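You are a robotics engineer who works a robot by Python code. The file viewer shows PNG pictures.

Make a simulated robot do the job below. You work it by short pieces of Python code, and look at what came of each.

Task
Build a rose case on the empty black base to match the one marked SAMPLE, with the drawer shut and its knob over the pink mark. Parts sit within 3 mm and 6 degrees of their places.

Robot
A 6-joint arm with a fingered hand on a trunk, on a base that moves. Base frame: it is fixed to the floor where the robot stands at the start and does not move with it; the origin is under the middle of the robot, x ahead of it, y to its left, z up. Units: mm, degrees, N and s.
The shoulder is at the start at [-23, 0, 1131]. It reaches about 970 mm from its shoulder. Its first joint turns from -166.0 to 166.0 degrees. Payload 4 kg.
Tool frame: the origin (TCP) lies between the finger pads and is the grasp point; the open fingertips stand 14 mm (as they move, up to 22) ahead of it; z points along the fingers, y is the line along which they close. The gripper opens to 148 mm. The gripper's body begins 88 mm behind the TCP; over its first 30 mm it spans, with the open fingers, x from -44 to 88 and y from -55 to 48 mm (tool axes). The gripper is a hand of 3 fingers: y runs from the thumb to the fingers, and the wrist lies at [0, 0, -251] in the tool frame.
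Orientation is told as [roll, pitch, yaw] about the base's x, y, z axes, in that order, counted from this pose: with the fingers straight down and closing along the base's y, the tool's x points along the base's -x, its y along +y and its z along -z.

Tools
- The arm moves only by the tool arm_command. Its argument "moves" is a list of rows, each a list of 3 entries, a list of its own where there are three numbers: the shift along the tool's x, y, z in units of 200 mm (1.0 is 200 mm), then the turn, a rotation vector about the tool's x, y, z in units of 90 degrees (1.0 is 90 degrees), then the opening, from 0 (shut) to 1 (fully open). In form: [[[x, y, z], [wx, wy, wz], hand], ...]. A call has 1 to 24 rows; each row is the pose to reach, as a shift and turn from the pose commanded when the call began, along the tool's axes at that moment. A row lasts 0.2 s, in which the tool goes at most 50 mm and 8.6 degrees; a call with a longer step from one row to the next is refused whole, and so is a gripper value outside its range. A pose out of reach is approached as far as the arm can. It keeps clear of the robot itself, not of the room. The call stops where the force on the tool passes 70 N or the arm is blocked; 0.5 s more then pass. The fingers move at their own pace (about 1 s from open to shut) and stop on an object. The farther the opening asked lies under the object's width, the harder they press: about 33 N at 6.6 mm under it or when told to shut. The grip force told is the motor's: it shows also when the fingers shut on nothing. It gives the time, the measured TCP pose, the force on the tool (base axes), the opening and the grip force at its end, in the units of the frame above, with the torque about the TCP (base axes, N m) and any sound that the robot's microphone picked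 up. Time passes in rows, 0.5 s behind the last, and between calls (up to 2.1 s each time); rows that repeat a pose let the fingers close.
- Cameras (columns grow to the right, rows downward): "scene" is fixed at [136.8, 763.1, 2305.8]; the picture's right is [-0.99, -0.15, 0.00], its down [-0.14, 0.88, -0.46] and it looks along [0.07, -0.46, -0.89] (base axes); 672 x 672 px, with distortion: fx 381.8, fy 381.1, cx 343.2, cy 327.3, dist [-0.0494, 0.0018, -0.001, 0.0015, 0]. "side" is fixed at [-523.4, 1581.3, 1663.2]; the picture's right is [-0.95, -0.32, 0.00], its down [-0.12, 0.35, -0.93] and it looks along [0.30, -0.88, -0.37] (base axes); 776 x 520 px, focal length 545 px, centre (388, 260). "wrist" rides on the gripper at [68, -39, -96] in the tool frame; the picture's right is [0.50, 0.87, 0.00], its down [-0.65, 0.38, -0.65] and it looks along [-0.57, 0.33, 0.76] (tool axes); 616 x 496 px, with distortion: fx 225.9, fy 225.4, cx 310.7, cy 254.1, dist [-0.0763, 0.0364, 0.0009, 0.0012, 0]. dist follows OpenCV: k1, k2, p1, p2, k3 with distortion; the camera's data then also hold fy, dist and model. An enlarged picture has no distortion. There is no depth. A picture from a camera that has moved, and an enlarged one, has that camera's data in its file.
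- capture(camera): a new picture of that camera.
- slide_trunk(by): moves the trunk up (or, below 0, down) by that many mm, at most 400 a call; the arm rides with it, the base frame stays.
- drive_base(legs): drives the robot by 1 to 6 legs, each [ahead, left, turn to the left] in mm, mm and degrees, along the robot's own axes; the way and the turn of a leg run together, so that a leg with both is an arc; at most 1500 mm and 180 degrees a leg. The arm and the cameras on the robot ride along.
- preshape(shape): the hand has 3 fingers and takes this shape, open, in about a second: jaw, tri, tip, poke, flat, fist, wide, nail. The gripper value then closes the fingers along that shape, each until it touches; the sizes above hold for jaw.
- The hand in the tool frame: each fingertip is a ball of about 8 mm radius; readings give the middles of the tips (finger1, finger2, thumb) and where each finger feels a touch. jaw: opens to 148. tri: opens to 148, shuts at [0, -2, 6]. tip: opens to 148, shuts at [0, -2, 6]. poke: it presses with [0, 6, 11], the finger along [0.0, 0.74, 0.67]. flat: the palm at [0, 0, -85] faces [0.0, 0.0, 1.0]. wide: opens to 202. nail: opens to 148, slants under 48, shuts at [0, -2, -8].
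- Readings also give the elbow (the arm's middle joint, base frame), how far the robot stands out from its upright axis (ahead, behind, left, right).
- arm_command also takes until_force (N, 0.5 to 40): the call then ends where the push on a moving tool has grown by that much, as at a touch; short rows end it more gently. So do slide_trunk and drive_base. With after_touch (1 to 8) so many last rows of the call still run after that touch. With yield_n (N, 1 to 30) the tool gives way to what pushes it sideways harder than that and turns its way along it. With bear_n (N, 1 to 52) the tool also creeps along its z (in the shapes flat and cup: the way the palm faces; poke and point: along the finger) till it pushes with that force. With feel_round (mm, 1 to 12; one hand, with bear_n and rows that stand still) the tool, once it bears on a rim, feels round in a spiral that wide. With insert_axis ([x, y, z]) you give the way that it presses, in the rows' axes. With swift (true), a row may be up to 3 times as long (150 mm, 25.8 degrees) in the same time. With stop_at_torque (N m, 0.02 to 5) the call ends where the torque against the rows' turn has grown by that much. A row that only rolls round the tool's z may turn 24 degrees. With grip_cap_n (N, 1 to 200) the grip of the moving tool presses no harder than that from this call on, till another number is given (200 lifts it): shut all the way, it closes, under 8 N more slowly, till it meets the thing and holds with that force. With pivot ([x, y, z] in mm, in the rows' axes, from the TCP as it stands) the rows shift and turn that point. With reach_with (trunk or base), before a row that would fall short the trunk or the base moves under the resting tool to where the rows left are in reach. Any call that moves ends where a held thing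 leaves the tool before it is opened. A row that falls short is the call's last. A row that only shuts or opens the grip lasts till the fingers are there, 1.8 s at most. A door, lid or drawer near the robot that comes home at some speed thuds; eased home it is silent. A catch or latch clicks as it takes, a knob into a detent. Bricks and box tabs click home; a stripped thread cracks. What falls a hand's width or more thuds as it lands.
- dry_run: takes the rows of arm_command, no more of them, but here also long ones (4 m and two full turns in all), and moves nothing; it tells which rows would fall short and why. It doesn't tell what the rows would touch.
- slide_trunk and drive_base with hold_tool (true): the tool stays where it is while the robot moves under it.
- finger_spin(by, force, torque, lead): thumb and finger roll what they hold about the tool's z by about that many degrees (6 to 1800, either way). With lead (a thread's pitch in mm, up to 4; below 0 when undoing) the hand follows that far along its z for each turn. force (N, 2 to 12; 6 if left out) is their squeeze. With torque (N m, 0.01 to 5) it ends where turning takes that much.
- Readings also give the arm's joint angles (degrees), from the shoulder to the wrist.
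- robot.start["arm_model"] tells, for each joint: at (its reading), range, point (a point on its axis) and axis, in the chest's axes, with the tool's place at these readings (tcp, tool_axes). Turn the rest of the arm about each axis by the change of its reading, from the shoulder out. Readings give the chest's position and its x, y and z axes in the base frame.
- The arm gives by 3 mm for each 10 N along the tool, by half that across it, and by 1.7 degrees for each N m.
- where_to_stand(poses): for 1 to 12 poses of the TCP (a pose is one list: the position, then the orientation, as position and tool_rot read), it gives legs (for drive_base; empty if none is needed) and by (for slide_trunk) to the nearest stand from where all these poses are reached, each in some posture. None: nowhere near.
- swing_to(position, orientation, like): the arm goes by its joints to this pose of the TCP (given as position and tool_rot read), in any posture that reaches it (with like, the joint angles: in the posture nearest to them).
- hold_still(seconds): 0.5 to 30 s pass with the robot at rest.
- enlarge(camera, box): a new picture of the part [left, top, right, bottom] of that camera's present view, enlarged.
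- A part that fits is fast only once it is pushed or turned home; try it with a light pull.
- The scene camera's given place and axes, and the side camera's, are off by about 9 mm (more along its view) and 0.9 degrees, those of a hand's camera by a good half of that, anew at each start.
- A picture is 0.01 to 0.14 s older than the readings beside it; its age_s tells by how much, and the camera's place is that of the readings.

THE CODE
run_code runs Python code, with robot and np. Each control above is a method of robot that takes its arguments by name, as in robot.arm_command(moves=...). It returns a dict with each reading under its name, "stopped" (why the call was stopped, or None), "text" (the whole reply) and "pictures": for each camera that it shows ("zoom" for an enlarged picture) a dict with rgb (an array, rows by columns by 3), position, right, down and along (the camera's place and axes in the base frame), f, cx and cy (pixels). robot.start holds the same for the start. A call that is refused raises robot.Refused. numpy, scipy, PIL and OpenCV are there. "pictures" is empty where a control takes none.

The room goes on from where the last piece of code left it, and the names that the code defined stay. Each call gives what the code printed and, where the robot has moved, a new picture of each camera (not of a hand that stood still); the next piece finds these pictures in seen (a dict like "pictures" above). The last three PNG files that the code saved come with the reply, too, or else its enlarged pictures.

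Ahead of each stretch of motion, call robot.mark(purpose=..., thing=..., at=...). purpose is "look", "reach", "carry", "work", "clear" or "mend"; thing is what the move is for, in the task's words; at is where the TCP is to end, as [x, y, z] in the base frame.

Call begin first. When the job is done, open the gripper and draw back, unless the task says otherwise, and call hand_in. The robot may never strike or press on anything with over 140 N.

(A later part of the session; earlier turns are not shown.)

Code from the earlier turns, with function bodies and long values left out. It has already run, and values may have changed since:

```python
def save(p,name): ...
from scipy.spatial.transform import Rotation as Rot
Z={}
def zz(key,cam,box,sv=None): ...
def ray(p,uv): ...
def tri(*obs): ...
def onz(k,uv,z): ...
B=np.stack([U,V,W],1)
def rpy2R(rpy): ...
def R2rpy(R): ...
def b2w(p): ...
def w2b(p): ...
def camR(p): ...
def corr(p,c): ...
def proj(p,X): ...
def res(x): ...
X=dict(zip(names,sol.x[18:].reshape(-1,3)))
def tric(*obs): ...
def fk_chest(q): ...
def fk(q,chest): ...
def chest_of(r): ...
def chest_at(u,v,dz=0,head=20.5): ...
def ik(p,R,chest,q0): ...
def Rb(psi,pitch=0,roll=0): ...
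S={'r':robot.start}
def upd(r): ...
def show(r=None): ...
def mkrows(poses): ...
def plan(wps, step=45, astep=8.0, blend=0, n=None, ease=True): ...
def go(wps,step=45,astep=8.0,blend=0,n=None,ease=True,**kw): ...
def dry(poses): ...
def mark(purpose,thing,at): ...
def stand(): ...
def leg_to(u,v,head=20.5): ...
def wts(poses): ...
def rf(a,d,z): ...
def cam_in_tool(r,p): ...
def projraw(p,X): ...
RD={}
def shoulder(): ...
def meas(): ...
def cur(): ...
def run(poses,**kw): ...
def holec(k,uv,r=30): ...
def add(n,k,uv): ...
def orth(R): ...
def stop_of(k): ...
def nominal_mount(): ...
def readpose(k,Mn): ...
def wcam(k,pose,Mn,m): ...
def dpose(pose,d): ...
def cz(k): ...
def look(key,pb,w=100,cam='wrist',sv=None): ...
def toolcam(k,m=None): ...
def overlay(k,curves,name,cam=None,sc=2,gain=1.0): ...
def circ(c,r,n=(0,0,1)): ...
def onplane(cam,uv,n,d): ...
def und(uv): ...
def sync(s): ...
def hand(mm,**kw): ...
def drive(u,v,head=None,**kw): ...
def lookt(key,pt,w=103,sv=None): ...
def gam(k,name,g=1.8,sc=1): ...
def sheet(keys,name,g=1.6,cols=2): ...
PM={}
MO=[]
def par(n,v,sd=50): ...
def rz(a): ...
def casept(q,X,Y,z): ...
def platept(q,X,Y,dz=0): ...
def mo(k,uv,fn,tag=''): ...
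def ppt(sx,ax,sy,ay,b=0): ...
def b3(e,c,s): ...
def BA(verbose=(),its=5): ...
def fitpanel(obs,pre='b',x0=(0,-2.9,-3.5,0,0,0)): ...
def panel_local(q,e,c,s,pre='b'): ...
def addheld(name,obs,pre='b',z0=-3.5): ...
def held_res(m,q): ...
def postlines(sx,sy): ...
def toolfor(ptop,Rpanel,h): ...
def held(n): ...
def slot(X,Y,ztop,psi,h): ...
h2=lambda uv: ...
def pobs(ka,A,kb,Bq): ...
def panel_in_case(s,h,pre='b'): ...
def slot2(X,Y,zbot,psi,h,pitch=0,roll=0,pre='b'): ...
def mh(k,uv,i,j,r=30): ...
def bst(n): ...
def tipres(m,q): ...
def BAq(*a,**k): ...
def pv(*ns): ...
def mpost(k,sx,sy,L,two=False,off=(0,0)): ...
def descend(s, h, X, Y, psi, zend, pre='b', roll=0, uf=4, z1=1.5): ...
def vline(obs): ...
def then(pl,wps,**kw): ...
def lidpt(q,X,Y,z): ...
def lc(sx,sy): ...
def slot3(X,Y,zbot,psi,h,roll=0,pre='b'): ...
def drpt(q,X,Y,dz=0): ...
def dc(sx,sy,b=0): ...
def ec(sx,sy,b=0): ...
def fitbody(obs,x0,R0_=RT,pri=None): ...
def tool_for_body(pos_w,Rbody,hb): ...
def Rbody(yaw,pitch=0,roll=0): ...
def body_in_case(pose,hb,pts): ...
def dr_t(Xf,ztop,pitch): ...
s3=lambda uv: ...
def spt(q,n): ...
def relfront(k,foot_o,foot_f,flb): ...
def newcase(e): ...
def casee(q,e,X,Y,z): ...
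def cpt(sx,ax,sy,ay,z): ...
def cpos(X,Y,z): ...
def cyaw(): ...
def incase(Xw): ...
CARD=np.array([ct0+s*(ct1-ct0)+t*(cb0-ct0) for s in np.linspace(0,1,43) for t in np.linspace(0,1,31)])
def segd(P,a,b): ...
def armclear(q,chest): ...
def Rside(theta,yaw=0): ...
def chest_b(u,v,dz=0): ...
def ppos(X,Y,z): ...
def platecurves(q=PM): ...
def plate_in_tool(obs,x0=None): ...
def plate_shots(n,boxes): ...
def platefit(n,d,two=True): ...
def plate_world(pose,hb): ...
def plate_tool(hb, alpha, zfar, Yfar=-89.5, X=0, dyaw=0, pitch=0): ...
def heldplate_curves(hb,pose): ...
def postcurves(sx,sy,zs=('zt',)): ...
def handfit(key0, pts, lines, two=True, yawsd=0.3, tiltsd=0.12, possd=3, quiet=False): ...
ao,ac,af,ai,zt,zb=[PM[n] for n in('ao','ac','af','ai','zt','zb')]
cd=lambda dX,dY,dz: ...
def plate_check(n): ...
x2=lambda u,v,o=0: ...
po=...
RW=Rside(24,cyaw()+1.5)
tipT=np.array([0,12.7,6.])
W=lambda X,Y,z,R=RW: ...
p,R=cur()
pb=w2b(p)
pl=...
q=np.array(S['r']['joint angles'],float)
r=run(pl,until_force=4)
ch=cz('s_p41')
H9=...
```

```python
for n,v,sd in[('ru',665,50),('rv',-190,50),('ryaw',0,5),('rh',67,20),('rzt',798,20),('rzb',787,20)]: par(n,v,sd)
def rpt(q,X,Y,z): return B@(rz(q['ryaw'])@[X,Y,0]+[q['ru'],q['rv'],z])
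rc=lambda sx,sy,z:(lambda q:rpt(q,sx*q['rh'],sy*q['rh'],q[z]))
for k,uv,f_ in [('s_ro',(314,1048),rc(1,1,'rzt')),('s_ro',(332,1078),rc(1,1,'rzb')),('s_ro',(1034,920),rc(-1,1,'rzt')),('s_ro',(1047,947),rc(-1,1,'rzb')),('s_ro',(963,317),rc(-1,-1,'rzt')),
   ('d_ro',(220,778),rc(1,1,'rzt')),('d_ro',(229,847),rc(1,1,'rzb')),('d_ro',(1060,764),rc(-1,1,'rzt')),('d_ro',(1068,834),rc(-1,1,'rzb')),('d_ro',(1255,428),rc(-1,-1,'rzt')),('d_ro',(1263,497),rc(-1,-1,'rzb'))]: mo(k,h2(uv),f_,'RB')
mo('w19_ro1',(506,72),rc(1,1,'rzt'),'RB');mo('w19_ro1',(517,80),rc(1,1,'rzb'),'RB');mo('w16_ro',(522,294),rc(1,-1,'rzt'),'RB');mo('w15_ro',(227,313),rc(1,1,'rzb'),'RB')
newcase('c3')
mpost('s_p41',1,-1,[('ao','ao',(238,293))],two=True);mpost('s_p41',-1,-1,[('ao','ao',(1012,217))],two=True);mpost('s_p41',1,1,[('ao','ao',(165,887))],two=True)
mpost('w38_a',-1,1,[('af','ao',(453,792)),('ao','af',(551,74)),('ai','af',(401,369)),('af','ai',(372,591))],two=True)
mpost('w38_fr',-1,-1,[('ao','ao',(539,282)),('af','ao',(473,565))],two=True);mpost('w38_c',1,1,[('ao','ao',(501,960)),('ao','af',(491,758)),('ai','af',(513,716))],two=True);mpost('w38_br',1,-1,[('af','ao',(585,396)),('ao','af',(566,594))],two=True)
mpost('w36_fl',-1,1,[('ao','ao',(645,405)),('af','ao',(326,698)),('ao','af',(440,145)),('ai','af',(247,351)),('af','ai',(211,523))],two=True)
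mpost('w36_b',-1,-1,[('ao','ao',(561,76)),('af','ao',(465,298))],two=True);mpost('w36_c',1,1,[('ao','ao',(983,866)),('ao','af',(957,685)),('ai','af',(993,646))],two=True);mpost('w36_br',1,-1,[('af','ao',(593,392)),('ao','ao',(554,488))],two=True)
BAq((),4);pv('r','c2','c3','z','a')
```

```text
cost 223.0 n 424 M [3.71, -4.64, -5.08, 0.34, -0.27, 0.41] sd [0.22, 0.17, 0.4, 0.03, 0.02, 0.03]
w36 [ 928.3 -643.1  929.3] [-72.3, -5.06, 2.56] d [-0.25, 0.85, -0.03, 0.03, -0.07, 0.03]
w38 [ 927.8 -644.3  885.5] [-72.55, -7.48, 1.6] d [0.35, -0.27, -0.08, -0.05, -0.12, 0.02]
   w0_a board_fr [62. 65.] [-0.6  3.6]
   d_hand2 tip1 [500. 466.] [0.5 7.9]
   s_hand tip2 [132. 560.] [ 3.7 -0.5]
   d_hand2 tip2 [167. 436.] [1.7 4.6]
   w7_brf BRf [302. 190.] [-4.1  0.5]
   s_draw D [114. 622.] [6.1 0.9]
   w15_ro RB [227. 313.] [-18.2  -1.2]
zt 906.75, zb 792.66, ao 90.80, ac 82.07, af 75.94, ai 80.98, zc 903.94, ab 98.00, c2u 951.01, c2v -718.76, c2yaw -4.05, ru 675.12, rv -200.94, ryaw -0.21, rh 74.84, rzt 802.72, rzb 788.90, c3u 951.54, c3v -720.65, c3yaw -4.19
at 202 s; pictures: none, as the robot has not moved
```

```python
MO[:]=[m for m in MO if m[0]!='w15_ro']
ao,ac,af,ai,zt,zb=[PM[n] for n in('ao','ac','af','ai','zt','zb')]
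th=np.linspace(0,2*np.pi,49)
def circ(X,Y,z,r,fn=None): 
    fn=fn or (lambda x,y,z:rpt(PM,x,y,z));return np.array([fn(X+r*np.cos(t),Y+r*np.sin(t),z) for t in th])
z0=PM['rzt']
C=[]
for i,j in[(1,1),(-1,1),(-1,-1)]: C+=[circ(50*i,50*j,z0+30,17.5),circ(50*i,50*j,z0+20,17),circ(50*i,50*j,z0+10,13.5),circ(50*i,50*j,z0,8),rpt(PM,50*i,50*j,z0+30)]
overlay('d_ro',C,'a.png',gain=1.4)
C=[]
for i in(-1,0,1):
    for j in(-1,0,1): C+=[circ(50*i,50*j,z0+30,17.5),rpt(PM,50*i,50*j,z0+30)]
overlay('s_ro',C,'b.png',gain=1.4);overlay('w19_ro1',C,'c.png',gain=1.4)
```

```text
at 202 s; pictures: a.png, b.png, c.png
```

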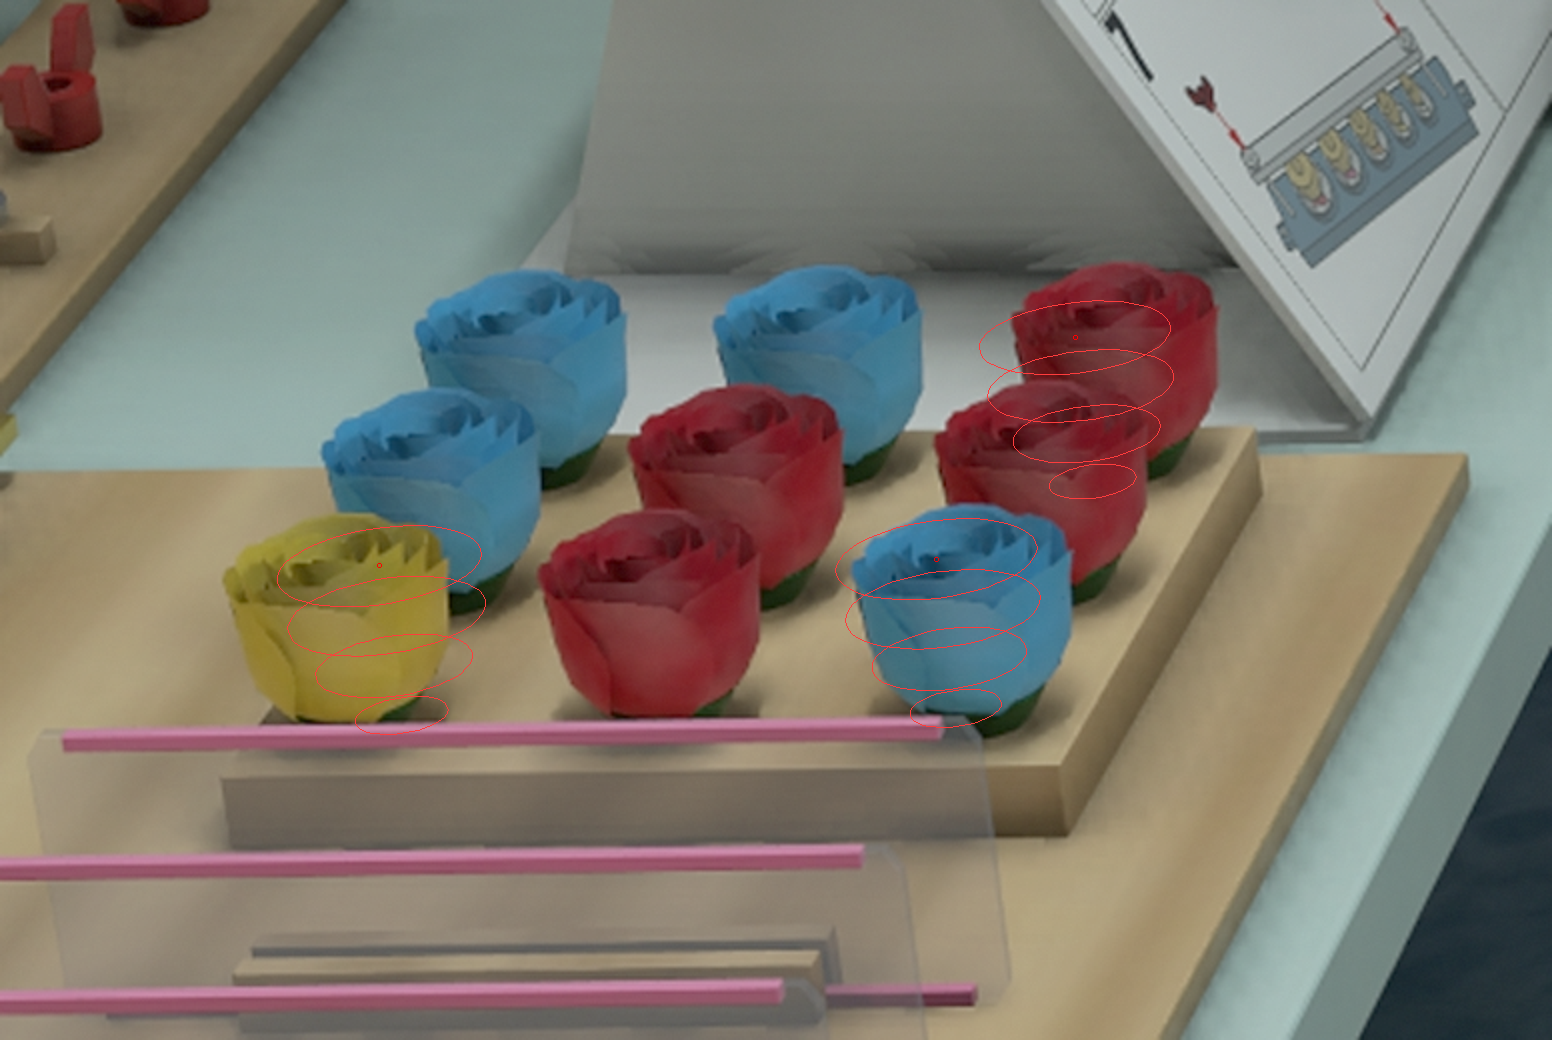

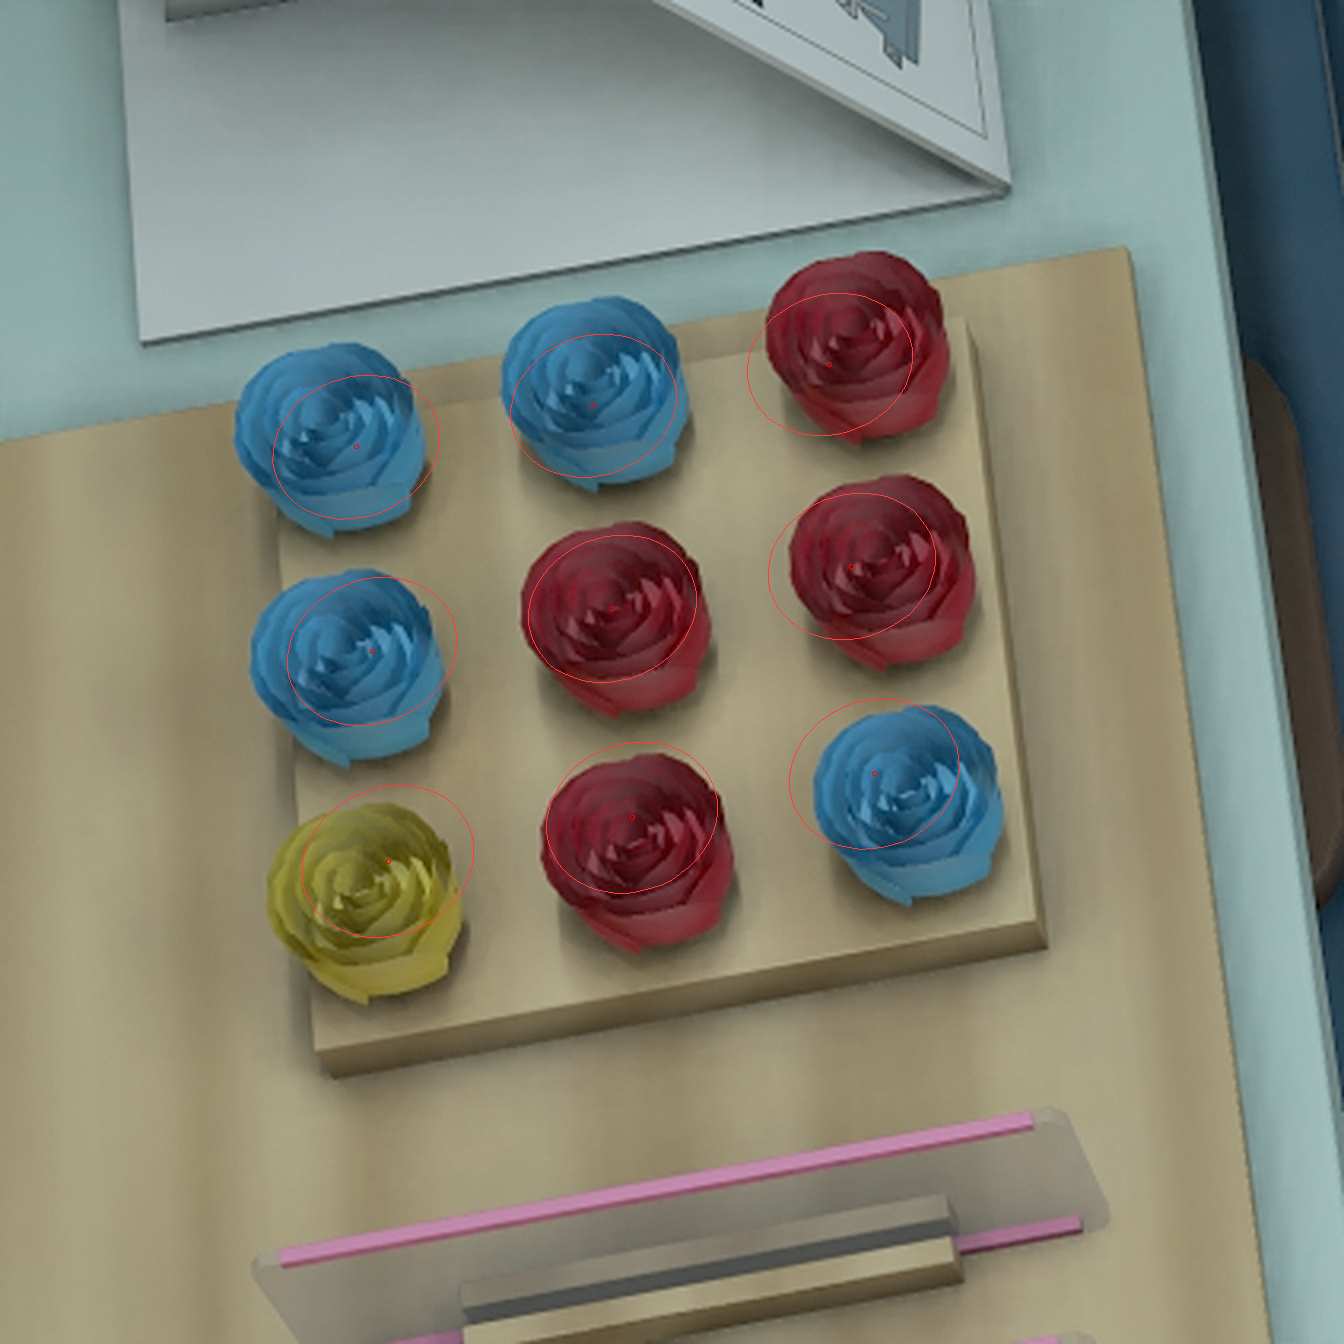

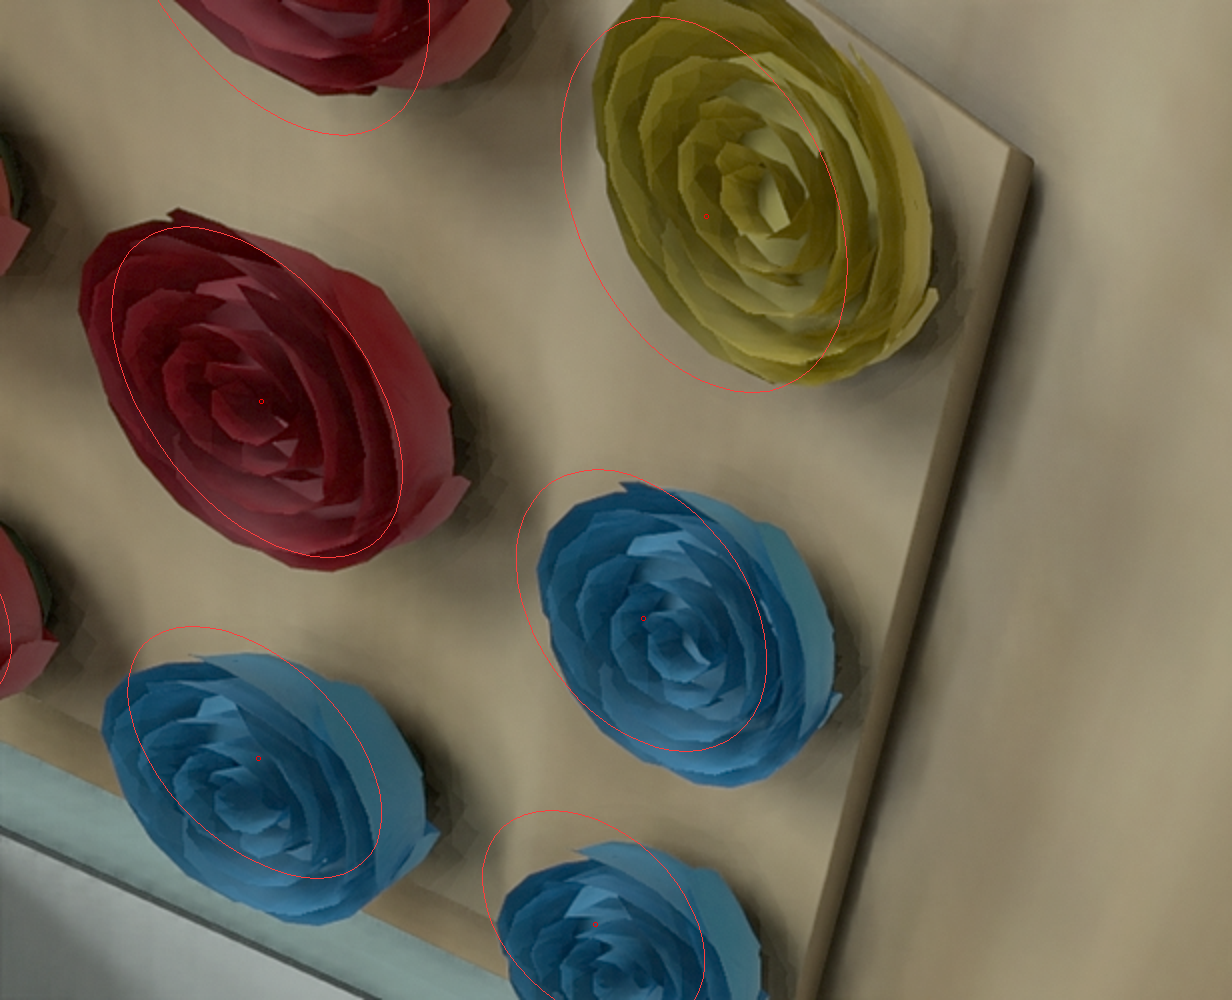

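```python
tips={(1,-1):(330,540),(0,-1):(596,491),(-1,-1):(858,445),(1,0):(347,769),(0,0):(617,718),(-1,0):(885,672),(1,1):(367,1003),(0,1):(638,953),(-1,1):(909,906)}
x,e=tric(('s_ro',h2((617,718))),('w19_ro1',h2((470,480))));print('petal tip',w2b(x)-[PM['ru'],PM['rv'],z0],e)
for ij,uv in tips.items(): print(ij,rz(-PM['ryaw'])@(w2b(onz(cz('s_ro'),h2(uv),x[2]))-[PM['ru'],PM['rv'],z0]))
RP=56.
C=[]
for i,j in[(1,1),(-1,1),(-1,-1)]: C+=[circ(RP*i,RP*j,z0+32,18.5),circ(RP*i,RP*j,z0+20,17.5),circ(RP*i,RP*j,z0+10,13.5),circ(RP*i,RP*j,z0,8),rpt(PM,RP*i,RP*j,z0+32)]
overlay('d_ro',C,'a.png',gain=1.4)
C=[]
for i in(-1,0,1):
    for j in(-1,0,1): C+=[circ(RP*i,RP*j,z0+32,18.5),rpt(PM,RP*i,RP*j,z0+32)]
overlay('s_ro',C,'b.png',gain=1.4);overlay('w19_ro1',C,'c.png',gain=1.4)
```

```text
petal tip [  8.2  -3.7 -12.8] [5. 5.]
(1, -1) [ 66.8 -54.4 -12.8]
(0, -1) [  9.5 -54.9 -12.8]
(-1, -1) [-47.4 -54.9 -12.8]
(1, 0) [ 66.8   2.5 -12.8]
(0, 0) [  9.5   1.8 -12.8]
(-1, 0) [-47.8   2.3 -12.8]
(1, 1) [ 66.3  59.  -12.8]
(0, 1) [  9.6  58.8 -12.8]
(-1, 1) [-47.4  59.4 -12.8]
at 202 s; pictures: a.png, b.png, c.png
```

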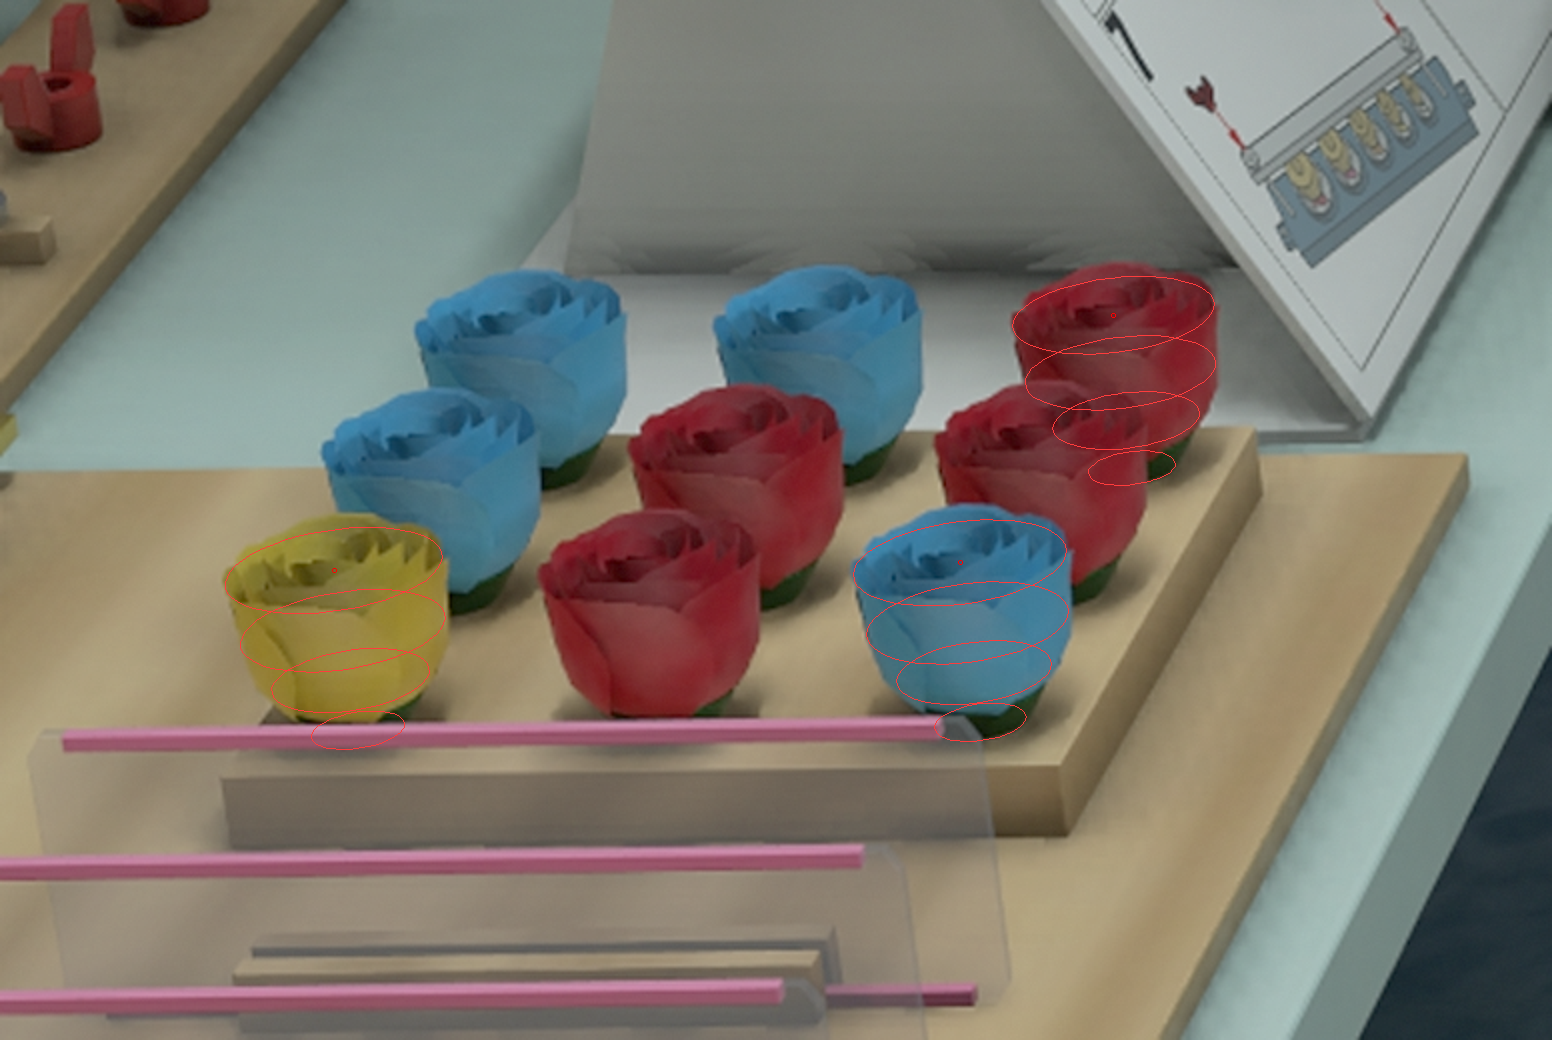

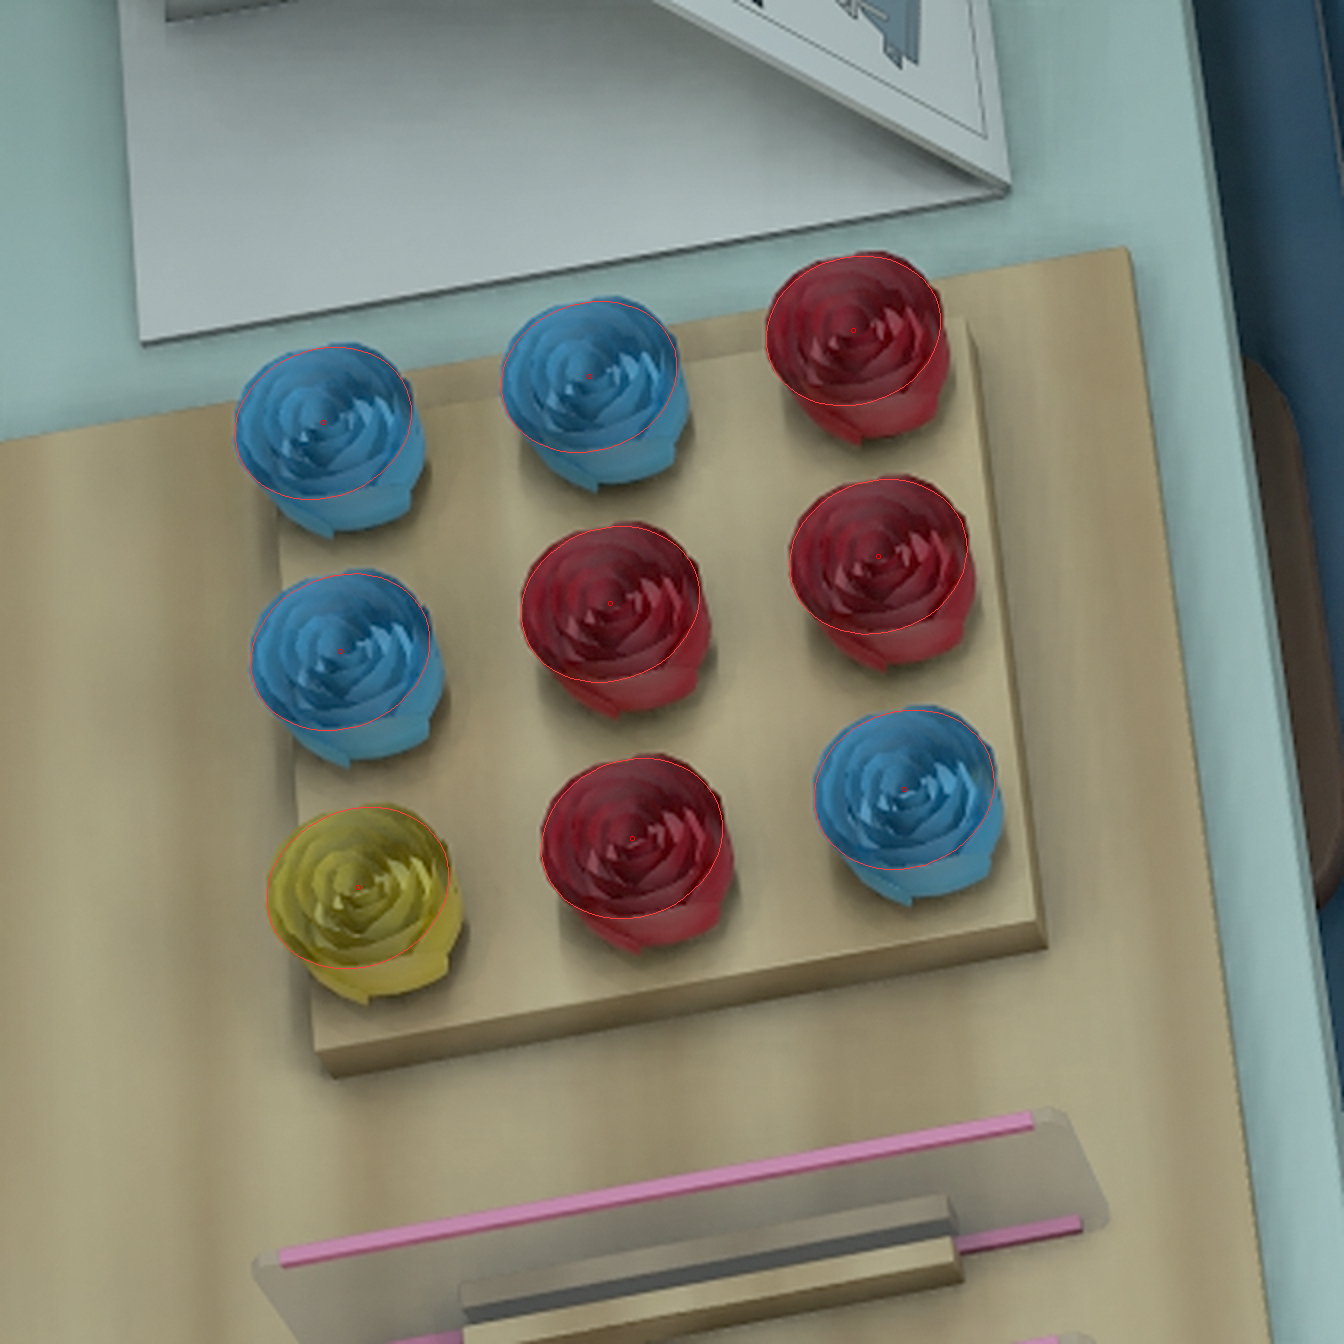

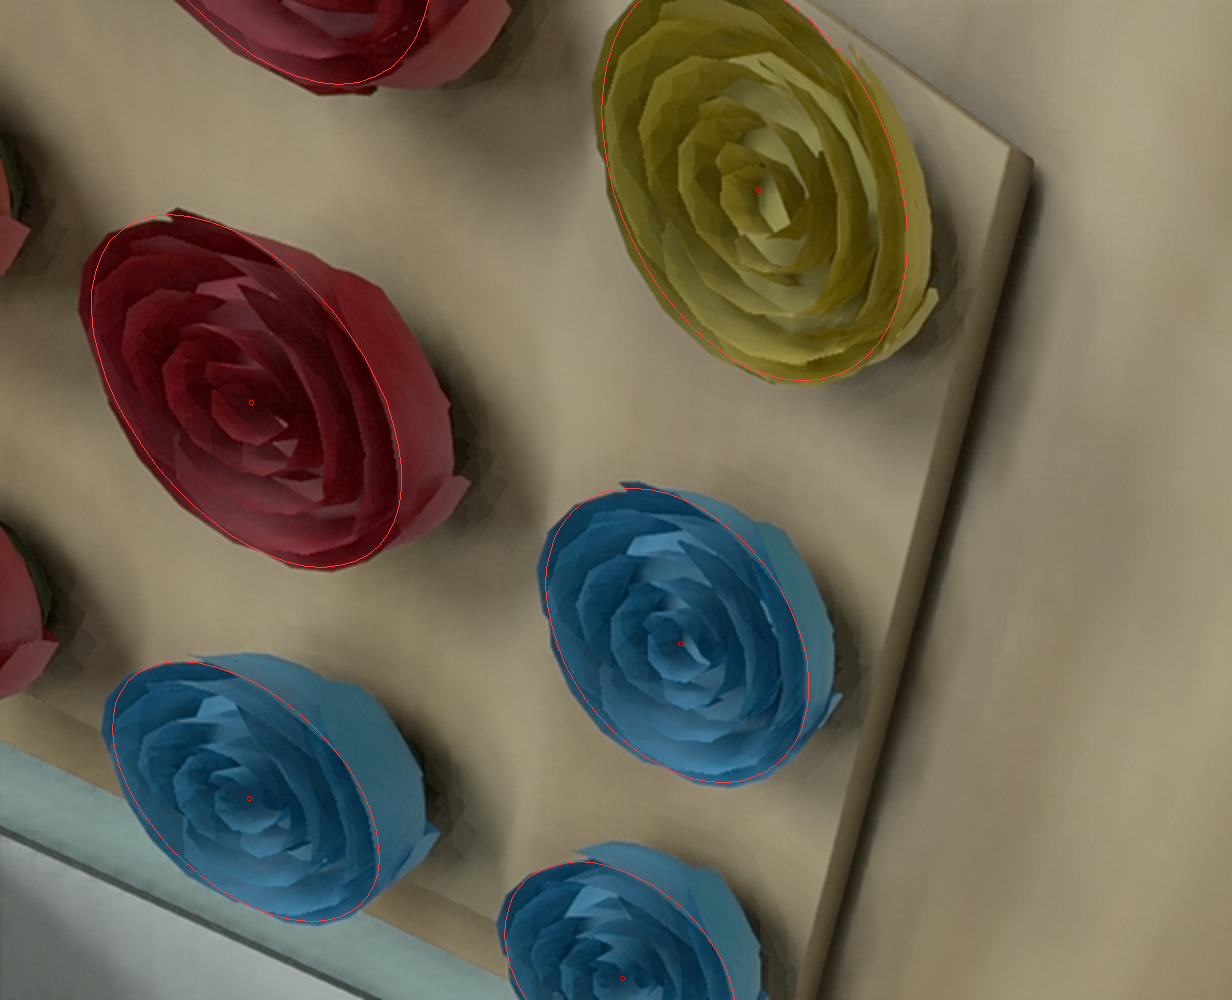

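```python
for uv in[(142,343),(1010,190)]: print('card base',w2b(onz(cz('s_ro'),h2(uv),783)))
SRC={(1,1):'Y',(0,1):'R',(-1,1):'B',(1,0):'B',(0,0):'R',(-1,0):'R',(1,-1):'B',(0,-1):'B',(-1,-1):'R'}
DST={(i,j):'YRB'[abs(i)+abs(j)] for i in(-1,0,1) for j in(-1,0,1)}
GH=32.   # TCP above the seat of the rose
def fingerpts(psi,rt=30.5):
    ch=np.array([[rt,6,8],[rt+14.5,-10,10],[rt+26,-38,11],[rt+12,-90,13]]);P=[]
    for a in(270,30,150):
        a=np.radians(a+psi)
        for k in range(3):
            for s in np.linspace(0,1,7):
                r,z,rad=ch[k]*(1-s)+ch[k+1]*s;P.append([r*np.cos(a),r*np.sin(a),GH-z,rad])
    return np.array(P)
def dcyl(P,c): 
    dr=np.hypot(P[:,0]-c[0],P[:,1]-c[1])-18.7;dz=P[:,2]-34
    return (np.where((dr>0)&(dz>0),np.hypot(dr,dz),np.maximum(dr,dz))-P[:,3]).min()
def dbox(P,lo,hi): return (np.linalg.norm(np.maximum(0,np.maximum(np.array(lo)-P[:,:3],P[:,:3]-np.array(hi))),axis=1)-P[:,3]).min()
PS=np.arange(-150,-9,3.)
srcp=lambda ij:w2b(rpt(PM,RP*ij[0],RP*ij[1],z0))
TS={};TD={}
for ij in SRC:
    rows=[]
    for ps in PS:
        P=fingerpts(ps);W_=P[:,:3]+srcp(ij)
        cardd=(np.linalg.norm(W_[:,None]-CARD[None,CARD[:,1]>-330],axis=2).min(1)-P[:,3]-3).min()
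        pan=dbox(np.c_[W_,P[:,3]],(596,-63,790),(758,-59,842))
        rows.append([min(cardd,pan)]+[dcyl(P,(RP*(k[0]-ij[0]),RP*(k[1]-ij[1]))) if k!=ij else 99 for k in SRC])
    TS[ij]=np.array(rows)
for ij in DST:
    rows=[]
    for ps in PS:
        P=fingerpts(ps);Q=P+[50*ij[0],50*ij[1],0,0]
        post=min(dbox(Q*[sx,sy,1,1],(76,76,0),(91,91,56)) for sx in(1,-1) for sy in(1,-1))
        rows.append([post]+[dcyl(P,(50*(k[0]-ij[0]),50*(k[1]-ij[1]))) if k!=ij else 99 for k in DST])
    TD[ij]=np.array(rows)
SK,DK=list(SRC),list(DST)
from functools import lru_cache
def stepc(s,d,ms,md):
    a=TS[s][:,[0]+[1+n for n in range(9) if ms>>n&1]].min(1);b=TD[d][:,[0]+[1+n for n in range(9) if md>>n&1]].min(1)
    c=np.minimum(a,b);sc=np.minimum(c,9)+0.01*np.minimum(a+b,40)-0.001*abs(PS+75);i=sc.argmax();return c[i],PS[i],a[i],b[i]
@lru_cache(None)
def best(ms,md):
    if ms==0: return (99,0,())
    o=None
    for n,s in enumerate(SK):
        if not ms>>n&1: continue
        for m,d in enumerate(DK):
            if md>>m&1 or DST[d]!=SRC[s]: continue
            c,ps,a,b=stepc(s,d,ms,md)
            if c<0: continue
            r_=best(ms&~(1<<n),md|1<<m)
            if r_ is None: continue
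            cand=(min(round(min(c,9),0),r_[0]),r_[1]+min(c,9),((s,d,ps,round(a,1),round(b,1)),)+r_[2])
            if o is None or cand[:2]>o[:2]: o=cand
    return o
o=best(511,0);print(o[:2])
for s in o[2]: print(SRC[s[0]],s)
```

```text
card base [ 780.5 -318.1  783. ]
card base [ 589.1 -318.2  783. ]
(np.float64(2.0), np.float64(44.72014023138442))
B ((-1, 1), (1, 1), np.float64(-69.0), np.float64(7.6), np.float64(9.2))
R ((-1, 0), (0, -1), np.float64(-81.0), np.float64(7.6), np.float64(18.8))
Y ((1, 1), (0, 0), np.float64(-51.0), np.float64(7.6), np.float64(11.7))
R ((-1, -1), (0, 1), np.float64(-75.0), np.float64(9.7), np.float64(7.7))
B ((0, -1), (-1, 1), np.float64(-99.0), np.float64(7.6), np.float64(8.0))
R ((0, 0), (-1, 0), np.float64(-96.0), np.float64(5.5), np.float64(1.7))
R ((0, 1), (1, 0), np.float64(-126.0), np.float64(33.8), np.float64(1.7))
B ((1, -1), (-1, -1), np.float64(-114.0), np.float64(17.9), np.float64(1.7))
B ((1, 0), (1, -1), np.float64(-24.0), np.float64(69.9), np.float64(1.7))
at 202 s; pictures: none, as the robot has not moved
```

```python
RD['w41_g']=S['r'];zz('w41_g','wrist',[330,180,484,304])
tc=toolcam('w41_g');er=np.array([np.cos(np.radians(30)),0.5,0]);en=np.array([0.5,-np.cos(np.radians(30)),0]);ez=np.array([0,0,1.])
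def fc(r,z,rad,off=0): return np.array([(r+rad*np.cos(t))*er+(z+rad*np.sin(t))*ez+off*en for t in th])
def sph(r,z,rad):
    c=r*er+z*ez;d=c-tc['position'];d/=np.linalg.norm(d);a=np.cross(d,[1,0,0]);a/=np.linalg.norm(a);b=np.cross(d,a);return np.array([c+rad*(np.cos(t)*a+np.sin(t)*b) for t in th])
overlay('w41_g',[sph(26.5,6,8),sph(41,-10,10),sph(52.5,-38,11)],'a.png',cam=tc,gain=1.8)
```

```text
at 202 s; pictures: a.png
```

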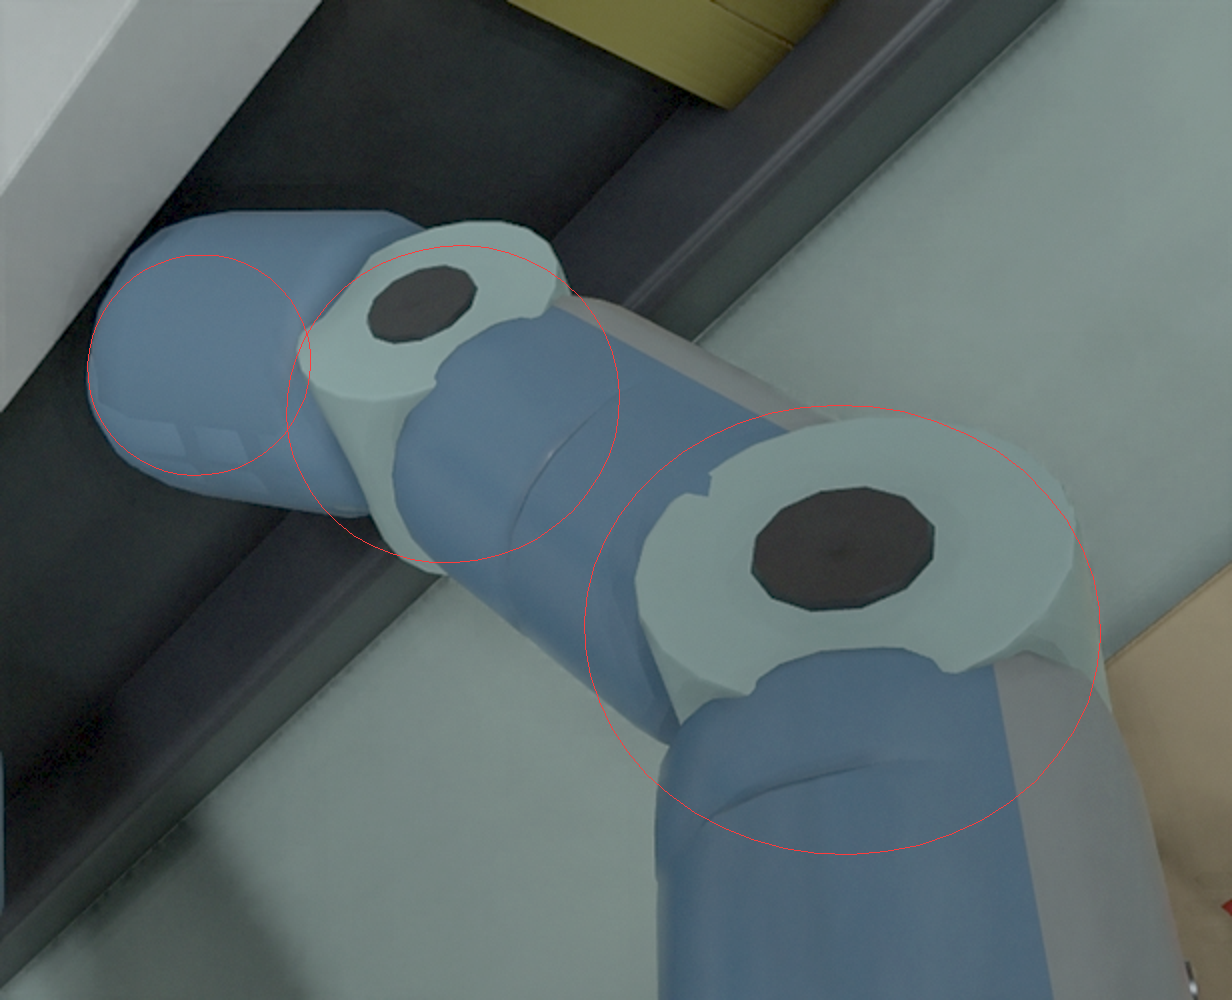

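```python
for nm,uv in(('DIP',(422,304)),('PIP',(843,548)),('DIPout',(556,262)),('DIPin',(298,352)),('DIPlow',(470,221))):
    o_r,d_r=ray(tc,h2(uv))
    print(nm,[np.round([(X:=o_r+d_r*((off-o_r@en)/(d_r@en)))@er,X[2]],1).tolist() for off in(8,9,10,11)])
```

```text
DIP [[42.0, -9.9], [41.9, -11.3], [41.9, -12.7], [41.9, -14.1]]
PIP [[53.5, -40.8], [53.3, -41.8], [53.1, -42.7], [52.9, -43.6]]
DIPout [[49.6, -11.7], [49.5, -13.1], [49.3, -14.4], [49.2, -15.8]]
DIPin [[34.2, -9.1], [34.3, -10.5], [34.4, -11.9], [34.4, -13.3]]
DIPlow [[46.6, -3.9], [46.5, -5.4], [46.4, -6.9], [46.3, -8.4]]
at 202 s; pictures: none, as the robot has not moved
```

```python
def fingerpts(psi,rt=30.5):
    ch=np.array([[rt,6,8.3],[rt+15.4,-11.5,8.7],[rt+26,-42,10.5],[rt+12,-90,13]]);P=[]
    for a in(270,30,150):
        a=np.radians(a+psi)
        for k in range(3):
            for s in np.linspace(0,1,7):
                r,z,rad=ch[k]*(1-s)+ch[k+1]*s;P.append([r*np.cos(a),r*np.sin(a),GH-z,rad])
    return np.array(P)
def tables():
  for ij in SRC:
    rows=[]
    for ps in PS:
        P=fingerpts(ps,31.5);W_=P[:,:3]+srcp(ij)
        cardd=(np.linalg.norm(W_[:,None]-CARD[None,CARD[:,1]>-330],axis=2).min(1)-P[:,3]-3).min()
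        pan=dbox(np.c_[W_,P[:,3]],(596,-63,790),(758,-59,842))
        rows.append([min(cardd,pan)]+[dcyl(P,(RP*(k[0]-ij[0]),RP*(k[1]-ij[1]))) if k!=ij else 99 for k in SRC])
    TS[ij]=np.array(rows)
  for ij in DST:
    rows=[]
    for ps in PS:
        P=fingerpts(ps,29.5);Q=P+[50*ij[0],50*ij[1],0,0]
        post=min(dbox(Q*[sx,sy,1,1],(76,76,0),(91,91,56)) for sx in(1,-1) for sy in(1,-1))
        rows.append([post]+[dcyl(P,(50*(k[0]-ij[0]),50*(k[1]-ij[1]))) if k!=ij else 99 for k in DST])
    TD[ij]=np.array(rows)
tables();best.cache_clear()
o=best(511,0);print(o[:2])
for s in o[2]: print(SRC[s[0]],s[0],s[1],[float(a) for a in s[2:]])
o=best(511&~1,1<<DK.index((0,0)));print('Y first',o[:2],stepc((1,1),(0,0),511,0))
for s in o[2]: print(SRC[s[0]],s[0],s[1],[float(a) for a in s[2:]])
ch=chest_b(275,-690);q=np.array([200,80,0,20,0,60,0.])
print(S['r']['joint angles'])
```

```text
(np.float64(4.0), np.float64(55.70323298185818))
B (-1, 1) (1, 1) [-69.0, 8.3, 10.4]
R (-1, 0) (0, -1) [-81.0, 8.3, 21.5]
Y (1, 1) (0, 0) [-51.0, 8.3, 11.8]
R (-1, -1) (0, 1) [-75.0, 8.9, 8.2]
B (0, -1) (-1, 1) [-99.0, 8.3, 10.0]
R (0, 0) (-1, 0) [-99.0, 8.3, 3.5]
R (0, 1) (1, 0) [-129.0, 37.1, 3.5]
B (1, -1) (-1, -1) [-111.0, 16.4, 3.5]
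B (1, 0) (1, -1) [-129.0, 70.6, 3.5]
Y first (np.float64(4.0), np.float64(44.64657510986856)) (np.float64(8.322478253811859), np.float64(-51.0), np.float64(8.322478253811859), np.float64(45.099459082373855))
R (0, 1) (1, 0) [-39.0, 8.3, 11.8]
B (-1, 1) (1, 1) [-66.0, 9.0, 8.5]
R (-1, 0) (-1, 0) [-81.0, 8.3, 11.8]
R (-1, -1) (0, 1) [-69.0, 8.3, 3.5]
B (0, -1) (1, -1) [-105.0, 6.6, 5.4]
R (0, 0) (0, -1) [-99.0, 15.6, 3.5]
B (1, -1) (-1, -1) [-111.0, 16.4, 3.5]
B (1, 0) (-1, 1) [-69.0, 78.0, 3.5]
[146.8, 87.8, 0.0, 49.7, -65.1, 75.6, -50.7]
at 202 s; pictures: none, as the robot has not moved
```

```python
ORD=[((1,1),(0,0),-51),((0,1),(1,0),-39),((-1,1),(1,1),-66),((-1,0),(-1,0),-81),((-1,-1),(0,1),-69),((0,-1),(1,-1),-105),((0,0),(0,-1),-99),((1,-1),(-1,-1),-111),((1,0),(-1,1),-69)]
S['cmd']=None;p,R=cur();pb=w2b(p)
sp=srcp((1,1));Rv=Rb(-51)
from scipy.spatial.transform import Slerp
sl=Slerp([0,1],Rot.from_matrix([R,Rv]));Ri=lambda s:sl(s).as_matrix()
pl1=plan([(pb+[0,22,14],R,37),(pb+[0,42,60],Ri(0.1),40)],step=25,blend=8,ease=False)
pl2=then(pl1,[((915,-430,960),Ri(0.55),44),((870,-270,945),Ri(0.92),47),(sp+[20,-15,100],Rv,47),(sp+[0,0,75],Rv,47),(sp+[0,0,GH+26],Rv,47)],step=45,blend=25)[len(pl1):]
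ch=chest_of(S['r']);q=np.array(S['r']['joint angles'],float)
for a,Rr,g in pl1+pl2:
    q,e=ik(a,Rr,ch,q);cam=w2b(a+Rr@np.array([75,-45,-100]));print(w2b(a),np.round(q).tolist(),round(e,1),armclear(q,ch),round(np.linalg.norm(CARD-cam,axis=1).min()))
dry(pl1+pl2)
```

```text
[ 935.6 -604.9  855.3] [145.0, 86.0, 0.0, 51.0, -64.0, 77.0, -51.0] 0.0 {'fore': 27, 'elb': 17, 'up': 82, 'hand': 170, 'wr': [947.0, -377.0, 958.0]} 163
[ 935.6 -594.   870.4] [145.0, 84.0, 0.0, 52.0, -62.0, 77.0, -51.0] 0.0 {'fore': 40, 'elb': 33, 'up': 95, 'hand': 166, 'wr': [950.0, -369.0, 979.0]} 155
[ 935.6 -586.4  887.7] [145.0, 81.0, 0.0, 53.0, -59.0, 77.0, -52.0] 0.0 {'fore': 57, 'elb': 52, 'up': 110, 'hand': 163, 'wr': [954.0, -366.0, 1006.0]} 146
[ 935.6 -578.9  905.1] [145.0, 79.0, 0.0, 53.0, -56.0, 78.0, -52.0] 0.0 {'fore': 73, 'elb': 71, 'up': 125, 'hand': 163, 'wr': [957.0, -364.0, 1032.0]} 138
[ 933.5 -563.3  910.8] [144.0, 78.0, 0.0, 53.0, -52.0, 78.0, -52.0] 0.0 {'fore': 83, 'elb': 82, 'up': 134, 'hand': 161, 'wr': [959.0, -356.0, 1049.0]} 133
[ 929.2 -532.3  922.3] [143.0, 75.0, 0.0, 53.0, -45.0, 79.0, -51.0] 0.0 {'fore': 103, 'elb': 104, 'up': 152, 'hand': 156, 'wr': [961.0, -341.0, 1081.0]} 125
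[ 924.9 -501.2  933.7] [142.0, 72.0, 0.0, 53.0, -38.0, 80.0, -49.0] 0.0 {'fore': 123, 'elb': 125, 'up': 170, 'hand': 150, 'wr': [961.0, -329.0, 1113.0]} 118
[ 920.6 -470.1  945.2] [142.0, 69.0, 0.0, 53.0, -31.0, 80.0, -47.0] 0.0 {'fore': 142, 'elb': 146, 'up': 188, 'hand': 143, 'wr': [959.0, -320.0, 1142.0]} 112
[ 916.  -438.7  956. ] [141.0, 66.0, 0.0, 55.0, -25.0, 80.0, -45.0] 0.0 {'fore': 160, 'elb': 167, 'up': 208, 'hand': 136, 'wr': [954.0, -311.0, 1168.0]} 107
[ 906.9 -401.3  957.3] [140.0, 63.0, 0.0, 58.0, -19.0, 77.0, -41.0] 0.0 {'fore': 169, 'elb': 184, 'up': 228, 'hand': 126, 'wr': [942.0, -298.0, 1183.0]} 97
[ 895.5 -360.8  953.5] [139.0, 60.0, 0.0, 63.0, -12.0, 73.0, -36.0] 0.0 {'fore': 172, 'elb': 198, 'up': 248, 'hand': 112, 'wr': [925.0, -282.0, 1190.0]} 83
[ 884.2 -320.4  949.7] [137.0, 57.0, 0.0, 69.0, -6.0, 68.0, -33.0] 0.0 {'fore': 172, 'elb': 212, 'up': 267, 'hand': 99, 'wr': [906.0, -267.0, 1194.0]} 78
[ 871.7 -280.4  945.5] [135.0, 54.0, 0.0, 74.0, -1.0, 62.0, -29.0] 0.0 {'fore': 169, 'elb': 225, 'up': 285, 'hand': 91, 'wr': [885.0, -252.0, 1194.0]} 90
[ 846.5 -248.2  936.6] [132.0, 51.0, 0.0, 81.0, 3.0, 56.0, -27.0] 0.0 {'fore': 157, 'elb': 237, 'up': 302, 'hand': 79, 'wr': [855.0, -231.0, 1187.0]} 106
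[ 816.5 -220.5  925.9] [129.0, 48.0, 0.0, 88.0, 5.0, 51.0, -24.0] 0.0 {'fore': 145, 'elb': 248, 'up': 317, 'hand': 75, 'wr': [822.0, -209.0, 1176.0]} 129
[ 786.6 -192.8  915.3] [126.0, 46.0, 0.0, 93.0, 7.0, 46.0, -21.0] 0.0 {'fore': 141, 'elb': 260, 'up': 329, 'hand': 82, 'wr': [790.0, -187.0, 1166.0]} 156
[ 756.9 -165.6  903. ] [122.0, 45.0, 0.0, 98.0, 9.0, 42.0, -19.0] 0.0 {'fore': 144, 'elb': 270, 'up': 339, 'hand': 98, 'wr': [758.0, -164.0, 1154.0]} 185
[ 733.1 -146.5  875. ] [119.0, 46.0, 0.0, 101.0, 11.0, 37.0, -17.0] 0.0 {'fore': 144, 'elb': 267, 'up': 337, 'hand': 116, 'wr': [733.0, -146.0, 1126.0]} 205
[ 731.3 -145.1  860.7] [118.0, 48.0, 0.0, 101.0, 11.0, 35.0, -17.0] 0.0 {'fore': 140, 'elb': 258, 'up': 332, 'hand': 117, 'wr': [731.0, -145.0, 1111.0]} 205
every row is in reach
fingertips at the last pose, as now bent (base frame): [[722.0, 144.0, 857.0], [762.0, 120.0, 857.0], [722.0, 98.0, 857.0]]
at 202 s; pictures: scene, wrist, side
```

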